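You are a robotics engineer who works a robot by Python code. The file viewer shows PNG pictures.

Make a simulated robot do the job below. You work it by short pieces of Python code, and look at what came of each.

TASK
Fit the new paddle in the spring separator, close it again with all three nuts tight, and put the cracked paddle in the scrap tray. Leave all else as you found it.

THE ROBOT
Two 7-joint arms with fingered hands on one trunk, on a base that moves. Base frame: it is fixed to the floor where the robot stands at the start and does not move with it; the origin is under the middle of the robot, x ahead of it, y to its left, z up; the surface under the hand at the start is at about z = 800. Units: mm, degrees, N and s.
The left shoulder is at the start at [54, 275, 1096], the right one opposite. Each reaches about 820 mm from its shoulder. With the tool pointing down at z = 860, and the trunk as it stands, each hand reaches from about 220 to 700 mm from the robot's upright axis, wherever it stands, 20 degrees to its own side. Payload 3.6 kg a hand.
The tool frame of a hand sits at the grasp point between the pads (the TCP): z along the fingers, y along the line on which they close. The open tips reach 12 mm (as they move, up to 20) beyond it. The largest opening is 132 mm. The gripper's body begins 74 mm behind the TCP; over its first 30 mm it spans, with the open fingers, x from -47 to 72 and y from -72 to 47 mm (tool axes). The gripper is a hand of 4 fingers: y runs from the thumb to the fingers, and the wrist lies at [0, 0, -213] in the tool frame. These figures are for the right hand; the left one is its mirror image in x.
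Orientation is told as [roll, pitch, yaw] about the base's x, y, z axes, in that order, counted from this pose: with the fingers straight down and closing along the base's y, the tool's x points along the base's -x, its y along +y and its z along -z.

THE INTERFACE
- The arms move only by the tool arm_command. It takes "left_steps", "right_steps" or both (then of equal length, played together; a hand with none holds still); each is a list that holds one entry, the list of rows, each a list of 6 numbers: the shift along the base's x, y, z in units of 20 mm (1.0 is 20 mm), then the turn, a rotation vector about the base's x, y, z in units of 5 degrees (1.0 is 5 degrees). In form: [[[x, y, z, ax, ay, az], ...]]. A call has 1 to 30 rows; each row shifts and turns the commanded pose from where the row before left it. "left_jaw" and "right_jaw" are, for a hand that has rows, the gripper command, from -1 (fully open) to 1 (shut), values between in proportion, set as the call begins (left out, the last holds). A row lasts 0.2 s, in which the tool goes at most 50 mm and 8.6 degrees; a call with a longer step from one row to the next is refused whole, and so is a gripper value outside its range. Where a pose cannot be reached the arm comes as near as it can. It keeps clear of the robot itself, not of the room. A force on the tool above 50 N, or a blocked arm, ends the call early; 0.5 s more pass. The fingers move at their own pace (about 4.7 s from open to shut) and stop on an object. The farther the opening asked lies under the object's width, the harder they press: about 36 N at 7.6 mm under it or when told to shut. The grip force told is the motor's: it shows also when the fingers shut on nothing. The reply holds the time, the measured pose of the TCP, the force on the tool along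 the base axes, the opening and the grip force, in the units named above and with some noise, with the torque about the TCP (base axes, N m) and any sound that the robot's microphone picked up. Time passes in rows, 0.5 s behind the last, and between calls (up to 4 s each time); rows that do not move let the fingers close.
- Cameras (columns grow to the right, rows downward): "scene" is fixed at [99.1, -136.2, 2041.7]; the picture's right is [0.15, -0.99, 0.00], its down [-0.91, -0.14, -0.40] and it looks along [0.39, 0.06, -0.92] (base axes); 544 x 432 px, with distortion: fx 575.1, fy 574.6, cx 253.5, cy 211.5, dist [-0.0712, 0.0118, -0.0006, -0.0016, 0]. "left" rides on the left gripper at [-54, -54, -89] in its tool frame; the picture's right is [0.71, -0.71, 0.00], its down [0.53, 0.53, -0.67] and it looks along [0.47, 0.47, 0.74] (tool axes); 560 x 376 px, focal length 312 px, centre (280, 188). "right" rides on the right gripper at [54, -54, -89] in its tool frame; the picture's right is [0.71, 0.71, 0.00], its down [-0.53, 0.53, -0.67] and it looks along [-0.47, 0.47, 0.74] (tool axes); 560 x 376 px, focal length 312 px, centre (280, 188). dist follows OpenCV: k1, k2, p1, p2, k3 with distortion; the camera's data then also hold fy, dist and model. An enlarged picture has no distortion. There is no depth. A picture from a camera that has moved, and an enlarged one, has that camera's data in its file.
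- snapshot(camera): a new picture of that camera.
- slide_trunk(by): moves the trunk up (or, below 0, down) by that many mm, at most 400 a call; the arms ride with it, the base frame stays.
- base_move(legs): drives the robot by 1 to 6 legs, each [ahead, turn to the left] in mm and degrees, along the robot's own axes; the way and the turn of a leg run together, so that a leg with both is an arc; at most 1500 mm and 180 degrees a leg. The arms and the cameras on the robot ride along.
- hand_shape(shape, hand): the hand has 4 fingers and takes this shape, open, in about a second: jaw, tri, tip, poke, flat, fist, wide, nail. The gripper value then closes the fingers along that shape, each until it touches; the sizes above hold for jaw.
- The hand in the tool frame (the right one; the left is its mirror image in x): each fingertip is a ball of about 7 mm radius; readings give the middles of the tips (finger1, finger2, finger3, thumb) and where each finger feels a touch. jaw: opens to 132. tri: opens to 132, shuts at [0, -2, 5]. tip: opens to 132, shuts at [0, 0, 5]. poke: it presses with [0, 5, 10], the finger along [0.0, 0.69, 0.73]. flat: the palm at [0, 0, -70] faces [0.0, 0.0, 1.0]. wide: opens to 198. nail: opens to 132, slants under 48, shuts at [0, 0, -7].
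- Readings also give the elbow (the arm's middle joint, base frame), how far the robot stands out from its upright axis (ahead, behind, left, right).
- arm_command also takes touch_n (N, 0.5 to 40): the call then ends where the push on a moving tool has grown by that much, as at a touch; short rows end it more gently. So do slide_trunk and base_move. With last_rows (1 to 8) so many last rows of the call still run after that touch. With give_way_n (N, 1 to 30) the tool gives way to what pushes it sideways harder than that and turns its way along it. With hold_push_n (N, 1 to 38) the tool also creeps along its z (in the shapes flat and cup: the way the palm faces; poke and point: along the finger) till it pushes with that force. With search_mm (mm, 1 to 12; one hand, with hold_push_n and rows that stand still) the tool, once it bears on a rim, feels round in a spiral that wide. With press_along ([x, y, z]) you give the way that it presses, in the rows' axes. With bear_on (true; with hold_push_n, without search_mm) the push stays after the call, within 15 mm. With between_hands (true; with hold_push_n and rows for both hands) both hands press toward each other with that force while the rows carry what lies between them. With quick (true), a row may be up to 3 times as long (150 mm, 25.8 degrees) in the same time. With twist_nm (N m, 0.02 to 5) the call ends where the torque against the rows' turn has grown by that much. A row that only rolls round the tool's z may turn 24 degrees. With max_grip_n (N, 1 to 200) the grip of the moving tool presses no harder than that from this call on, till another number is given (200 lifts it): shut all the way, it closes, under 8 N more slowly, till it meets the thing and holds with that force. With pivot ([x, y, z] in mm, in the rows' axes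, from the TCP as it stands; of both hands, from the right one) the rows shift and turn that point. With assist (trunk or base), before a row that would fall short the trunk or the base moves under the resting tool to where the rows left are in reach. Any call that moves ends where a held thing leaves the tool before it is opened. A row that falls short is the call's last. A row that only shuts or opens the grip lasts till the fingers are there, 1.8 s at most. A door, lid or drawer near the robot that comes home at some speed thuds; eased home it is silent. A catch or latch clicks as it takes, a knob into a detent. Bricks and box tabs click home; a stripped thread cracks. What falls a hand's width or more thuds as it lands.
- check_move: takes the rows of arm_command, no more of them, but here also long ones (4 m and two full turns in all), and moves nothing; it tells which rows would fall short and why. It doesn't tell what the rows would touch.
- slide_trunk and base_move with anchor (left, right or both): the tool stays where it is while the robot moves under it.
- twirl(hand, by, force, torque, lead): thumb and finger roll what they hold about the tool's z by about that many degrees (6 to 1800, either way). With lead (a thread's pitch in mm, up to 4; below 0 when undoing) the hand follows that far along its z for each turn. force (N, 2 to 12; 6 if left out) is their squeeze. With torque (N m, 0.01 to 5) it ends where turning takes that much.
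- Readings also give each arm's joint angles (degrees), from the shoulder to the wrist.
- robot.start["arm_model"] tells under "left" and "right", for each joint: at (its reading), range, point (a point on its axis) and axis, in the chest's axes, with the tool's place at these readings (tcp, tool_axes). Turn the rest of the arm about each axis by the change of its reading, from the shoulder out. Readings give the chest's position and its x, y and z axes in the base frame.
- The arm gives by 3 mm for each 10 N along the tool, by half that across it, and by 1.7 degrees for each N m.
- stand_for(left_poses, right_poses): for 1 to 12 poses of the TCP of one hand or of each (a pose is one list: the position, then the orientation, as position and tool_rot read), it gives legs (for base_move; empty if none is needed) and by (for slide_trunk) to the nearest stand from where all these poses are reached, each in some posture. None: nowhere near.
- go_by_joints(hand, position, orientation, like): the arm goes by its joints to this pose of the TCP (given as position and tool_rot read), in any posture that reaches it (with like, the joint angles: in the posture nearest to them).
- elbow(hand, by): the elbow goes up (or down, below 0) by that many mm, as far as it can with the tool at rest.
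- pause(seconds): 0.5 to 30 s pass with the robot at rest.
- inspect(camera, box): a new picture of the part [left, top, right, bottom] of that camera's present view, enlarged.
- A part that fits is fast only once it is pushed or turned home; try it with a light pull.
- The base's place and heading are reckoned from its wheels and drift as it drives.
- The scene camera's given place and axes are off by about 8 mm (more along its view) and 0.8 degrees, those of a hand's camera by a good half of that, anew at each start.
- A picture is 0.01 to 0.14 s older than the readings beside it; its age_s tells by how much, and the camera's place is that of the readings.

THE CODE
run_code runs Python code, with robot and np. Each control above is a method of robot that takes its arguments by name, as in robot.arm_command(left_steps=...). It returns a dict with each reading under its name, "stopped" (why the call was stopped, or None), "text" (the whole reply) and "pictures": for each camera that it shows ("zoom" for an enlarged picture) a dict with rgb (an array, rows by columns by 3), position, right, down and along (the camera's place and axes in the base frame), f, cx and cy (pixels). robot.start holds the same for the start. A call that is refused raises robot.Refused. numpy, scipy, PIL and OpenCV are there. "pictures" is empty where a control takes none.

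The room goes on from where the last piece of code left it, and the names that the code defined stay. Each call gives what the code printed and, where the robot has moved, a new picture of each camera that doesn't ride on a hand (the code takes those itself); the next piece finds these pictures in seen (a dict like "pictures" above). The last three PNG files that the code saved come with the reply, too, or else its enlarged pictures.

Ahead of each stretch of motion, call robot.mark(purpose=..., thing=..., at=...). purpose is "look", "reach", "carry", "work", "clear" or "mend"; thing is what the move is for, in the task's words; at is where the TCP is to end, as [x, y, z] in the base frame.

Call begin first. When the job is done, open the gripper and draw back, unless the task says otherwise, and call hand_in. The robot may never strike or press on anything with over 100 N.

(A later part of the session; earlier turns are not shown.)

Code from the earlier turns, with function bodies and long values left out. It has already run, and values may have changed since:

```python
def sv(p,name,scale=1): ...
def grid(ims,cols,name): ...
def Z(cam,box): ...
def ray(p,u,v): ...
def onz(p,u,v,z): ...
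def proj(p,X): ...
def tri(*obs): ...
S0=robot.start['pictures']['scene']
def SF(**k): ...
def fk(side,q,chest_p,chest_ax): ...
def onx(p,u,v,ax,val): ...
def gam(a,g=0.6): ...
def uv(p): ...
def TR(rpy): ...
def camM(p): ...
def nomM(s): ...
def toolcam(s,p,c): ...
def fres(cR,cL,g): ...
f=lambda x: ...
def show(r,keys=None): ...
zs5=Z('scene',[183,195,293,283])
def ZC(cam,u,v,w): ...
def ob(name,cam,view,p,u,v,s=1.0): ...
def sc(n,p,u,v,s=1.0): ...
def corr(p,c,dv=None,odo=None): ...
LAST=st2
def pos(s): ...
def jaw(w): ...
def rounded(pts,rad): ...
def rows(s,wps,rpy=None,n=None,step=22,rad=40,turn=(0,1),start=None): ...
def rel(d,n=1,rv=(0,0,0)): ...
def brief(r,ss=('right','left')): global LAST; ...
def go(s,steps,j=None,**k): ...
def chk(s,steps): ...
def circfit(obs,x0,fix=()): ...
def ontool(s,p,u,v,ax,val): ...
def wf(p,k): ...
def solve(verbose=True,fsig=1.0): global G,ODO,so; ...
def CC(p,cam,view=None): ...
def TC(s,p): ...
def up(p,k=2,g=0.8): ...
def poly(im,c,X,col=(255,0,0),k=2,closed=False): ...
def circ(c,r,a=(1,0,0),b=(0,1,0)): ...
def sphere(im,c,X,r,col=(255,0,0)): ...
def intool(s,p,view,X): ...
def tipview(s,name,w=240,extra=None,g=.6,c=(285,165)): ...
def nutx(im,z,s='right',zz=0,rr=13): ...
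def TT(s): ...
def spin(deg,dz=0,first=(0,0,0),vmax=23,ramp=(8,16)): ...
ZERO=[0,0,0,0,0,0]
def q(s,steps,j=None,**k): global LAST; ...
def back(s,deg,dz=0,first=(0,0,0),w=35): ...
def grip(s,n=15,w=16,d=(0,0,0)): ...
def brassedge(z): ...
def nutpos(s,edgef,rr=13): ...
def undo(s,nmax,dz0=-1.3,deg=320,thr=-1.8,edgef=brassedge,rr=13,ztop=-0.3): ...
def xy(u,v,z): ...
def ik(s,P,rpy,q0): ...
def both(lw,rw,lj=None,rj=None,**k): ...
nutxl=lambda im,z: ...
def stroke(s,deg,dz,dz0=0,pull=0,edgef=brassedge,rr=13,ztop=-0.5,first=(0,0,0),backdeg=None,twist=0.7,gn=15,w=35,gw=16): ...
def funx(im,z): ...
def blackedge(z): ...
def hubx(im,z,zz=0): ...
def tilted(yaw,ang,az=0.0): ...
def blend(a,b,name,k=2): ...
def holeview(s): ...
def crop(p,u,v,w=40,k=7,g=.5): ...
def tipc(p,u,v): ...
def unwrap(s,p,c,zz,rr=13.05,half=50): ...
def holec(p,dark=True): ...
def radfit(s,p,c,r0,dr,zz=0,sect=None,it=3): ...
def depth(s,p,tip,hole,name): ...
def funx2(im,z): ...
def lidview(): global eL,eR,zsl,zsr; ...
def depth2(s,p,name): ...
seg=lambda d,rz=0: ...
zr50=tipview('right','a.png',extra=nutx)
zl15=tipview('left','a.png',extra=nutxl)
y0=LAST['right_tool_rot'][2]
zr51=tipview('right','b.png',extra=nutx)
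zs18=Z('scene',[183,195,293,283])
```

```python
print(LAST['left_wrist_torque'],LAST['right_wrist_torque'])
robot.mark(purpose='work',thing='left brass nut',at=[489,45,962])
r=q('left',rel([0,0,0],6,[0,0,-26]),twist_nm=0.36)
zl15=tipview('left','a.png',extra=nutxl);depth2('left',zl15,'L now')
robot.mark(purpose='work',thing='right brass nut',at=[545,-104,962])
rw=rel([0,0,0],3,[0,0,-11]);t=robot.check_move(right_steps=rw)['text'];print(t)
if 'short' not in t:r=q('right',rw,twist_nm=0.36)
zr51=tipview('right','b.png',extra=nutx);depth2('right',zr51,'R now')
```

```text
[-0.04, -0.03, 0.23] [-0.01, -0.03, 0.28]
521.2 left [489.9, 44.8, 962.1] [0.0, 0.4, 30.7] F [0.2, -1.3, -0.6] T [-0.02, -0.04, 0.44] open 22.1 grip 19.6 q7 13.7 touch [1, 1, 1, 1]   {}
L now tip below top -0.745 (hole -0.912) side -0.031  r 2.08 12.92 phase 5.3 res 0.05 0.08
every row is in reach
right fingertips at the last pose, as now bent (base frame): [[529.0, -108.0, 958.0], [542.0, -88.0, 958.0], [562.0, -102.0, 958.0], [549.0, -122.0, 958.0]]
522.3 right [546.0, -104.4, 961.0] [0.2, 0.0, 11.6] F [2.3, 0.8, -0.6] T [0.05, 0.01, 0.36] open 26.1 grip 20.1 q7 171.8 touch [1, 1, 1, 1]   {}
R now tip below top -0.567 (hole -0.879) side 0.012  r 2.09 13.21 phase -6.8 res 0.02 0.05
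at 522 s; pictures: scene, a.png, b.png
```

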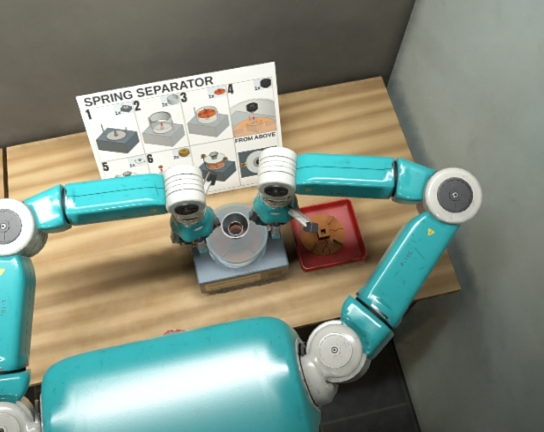

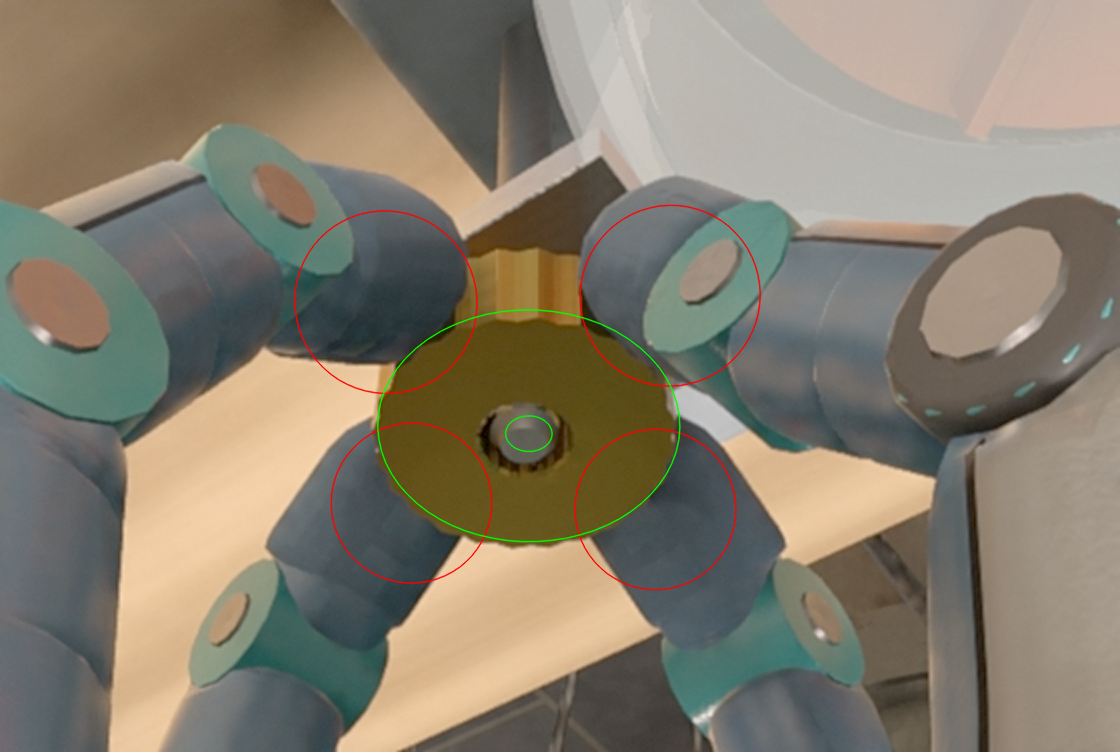

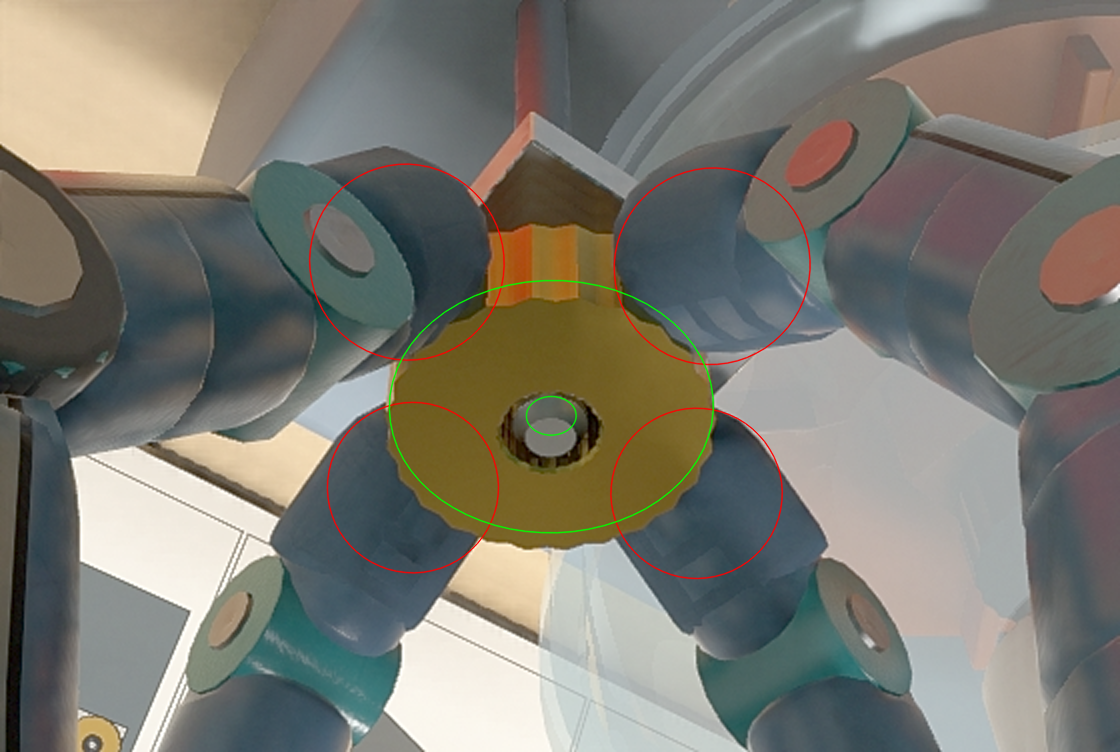

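```python
robot.mark(purpose='clear',thing='brass nuts of the spring separator',at=xy(550,-390,1090).round().tolist())
r=both([[ZERO]],[[ZERO]],jaw(35),jaw(35))
r=both(rel([0,0,50],3),rel([0,0,50],3))
lw=rows('left',[xy(500,30,1090)],None,n=10);rw=rows('right',[xy(550,-390,1090)],None,n=10)
t=robot.check_move(left_steps=lw,right_steps=rw)['text'];print(t)
if 'short' not in t:r=both(lw,rw,-1,-1)
zs19=Z('scene',[183,195,293,283]);sv(zs19,'a.png',2);blend(zs5,zs19,'b.png')
blend(S0,robot.snapshot(camera='scene')['pictures']['scene'],'c.png')
```

```text
t 524.2 stopped None chest [138.9, -2.8, 1072.3]
  right [544.2, -105.9, 962.9] [0.1, 0.1, 11.1] F [-0.5, 0.0, 0.1] T [0.0, -0.01, 0.02] open 32.4 grip 0.1 
   tips [[20.9, 0.8, 4.4], [-0.4, 21.1, 3.7], [-20.6, 0.1, 3.9], [0.4, -19.4, 4.1]] q [95.7, 75.4, -73.2, 127.6, -72.0, 87.4, 172.3] elbow uv [ 350.45 -564.63]
  left [489.8, 45.4, 962.2] [-0.1, 0.3, 30.1] F [0.1, 0.2, 0.2] T [-0.01, -0.03, 0.01] open 35.9 grip 0.1 
   tips [[-24.0, -0.2, 4.3], [-0.3, 23.9, 4.3], [24.1, 0.5, 5.3], [-0.6, -23.3, 5.1]] q [109.5, 16.3, -74.0, 87.2, -75.0, 88.7, 12.8] elbow uv [464.91 151.88]
  * left_mean force [0.28, -0.1, -0.2]
  * right_mean force [0.47, 0.08, -0.92]
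  * left joints allow a turn about the tool's z of [180.0, -190.0]
  * right joints allow a turn about the tool's z of [0.0, -350.0]
t 525.8 stopped None chest [138.9, -2.8, 1072.3]
  right [546.9, -104.6, 1011.0] [0.1, 0.2, 11.1] F [-0.1, 0.1, 0.3] T [0.01, -0.02, -0.01] open 34.1 grip 0.0 
   tips [[23.5, 1.0, 5.3], [-0.2, 23.6, 5.4], [-24.1, -0.1, 5.1], [0.5, -24.2, 4.7]] q [100.4, 75.8, -69.9, 123.8, -65.7, 92.9, 170.7] elbow uv [ 346.28 -558.58]
  left [488.6, 46.8, 1010.7] [-0.1, 0.3, 30.1] F [0.0, -0.2, 0.4] T [0.01, 0.01, 0.01] open 35.9 grip 0.0 
   tips [[-24.0, -0.2, 4.3], [-0.3, 23.9, 4.3], [24.1, 0.5, 5.3], [-0.6, -23.3, 5.1]] q [113.5, 17.5, -70.5, 84.3, -71.1, 93.1, 11.3] elbow uv [459.78 152.5 ]
  * left joints allow a turn about the tool's z of [180.0, -200.0]
  * right joints allow a turn about the tool's z of [0.0, -350.0]
every row is in reach
left fingertips at the last pose, as now bent (base frame): [[476.0, 222.0, 1085.0], [443.0, 230.0, 1085.0], [434.0, 198.0, 1086.0], [467.0, 189.0, 1086.0]]
right fingertips at the last pose, as now bent (base frame): [[629.0, -166.0, 1086.0], [648.0, -138.0, 1086.0], [676.0, -157.0, 1086.0], [658.0, -185.0, 1086.0]]
t 528.3 stopped None chest [136.4, -2.4, 1072.8]
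  right [654.2, -161.7, 1090.4] [0.1, 0.2, 11.1] F [0.4, -0.6, 0.7] T [-0.01, 0.0, 0.01] open 130.7 grip 0.1 
   tips [[73.0, 0.5, 5.2], [0.0, 72.6, 4.9], [-72.9, 0.2, 4.9], [-0.2, -73.6, 5.0]] q [104.5, 77.8, -70.2, 96.2, -66.6, 106.6, 144.8] elbow uv [ 333.84 -560.67]
  left [453.1, 211.1, 1091.0] [-0.1, 0.2, 30.0] F [-0.2, -0.3, -0.3] T [0.01, -0.03, -0.01] open 131.1 grip 0.0 
   tips [[-72.6, 0.5, 5.6], [0.6, 73.3, 5.4], [73.3, 0.4, 5.3], [0.2, -73.3, 5.1]] q [113.4, 46.7, -67.1, 99.1, -61.8, 100.7, 0.9] elbow uv [436.93 302.4 ]
  * left joints allow a turn about the tool's z of [180.0, -220.0]
  * right joints allow a turn about the tool's z of [30.0, -320.0]
at 528 s; pictures: scene, a.png, b.png, c.png
```

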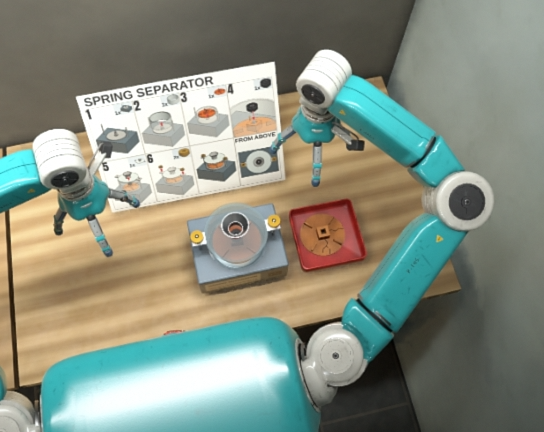

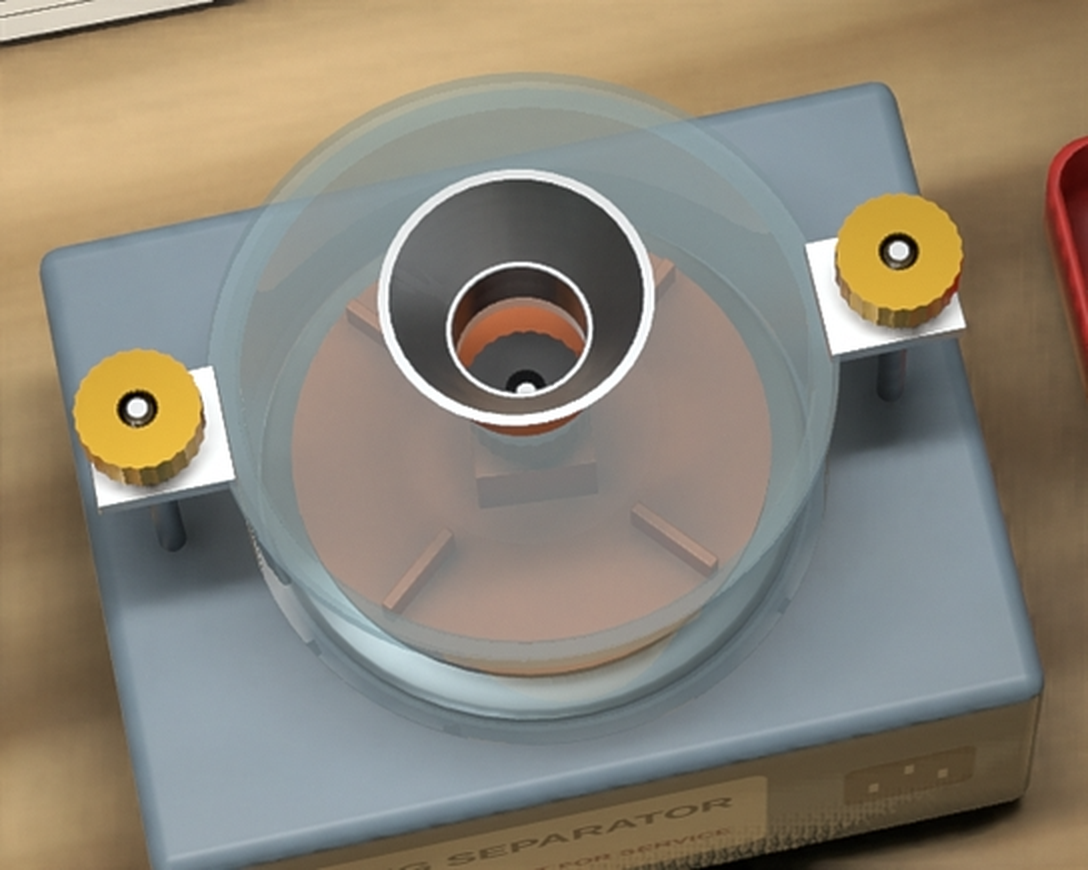

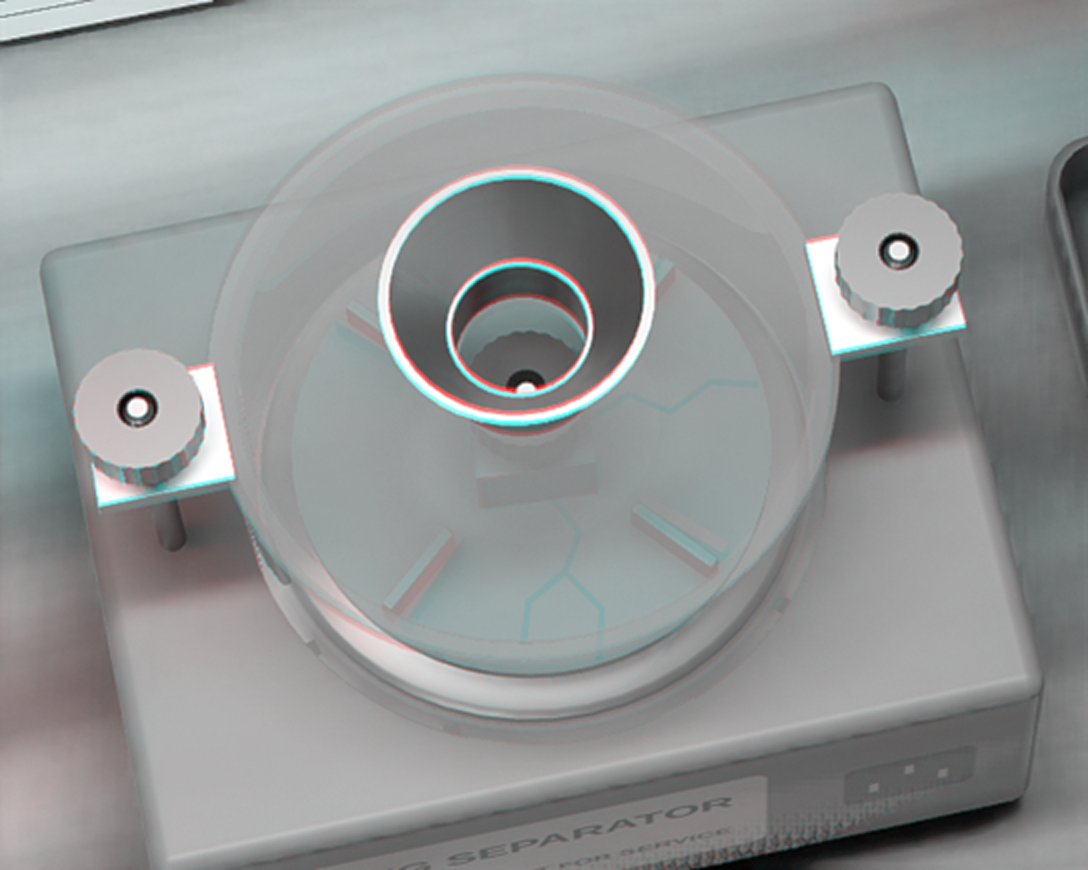

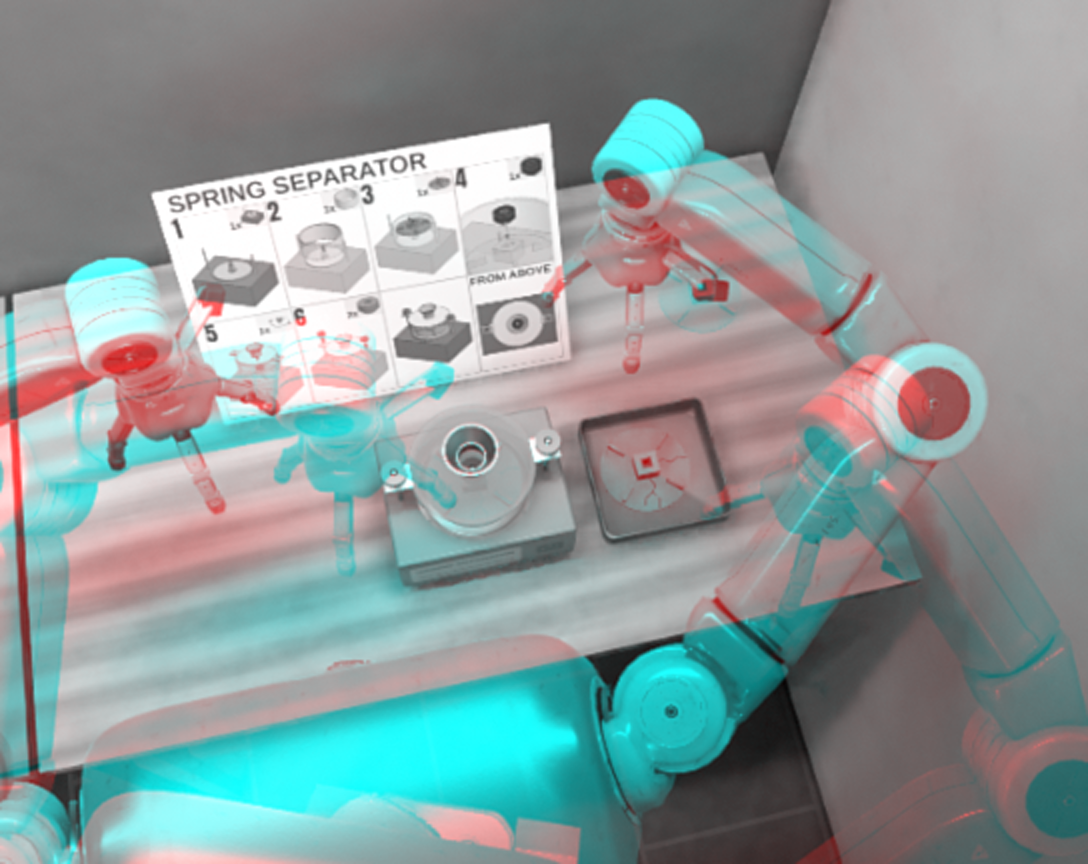

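Request:
hand_in()

```text
Handed in.
```

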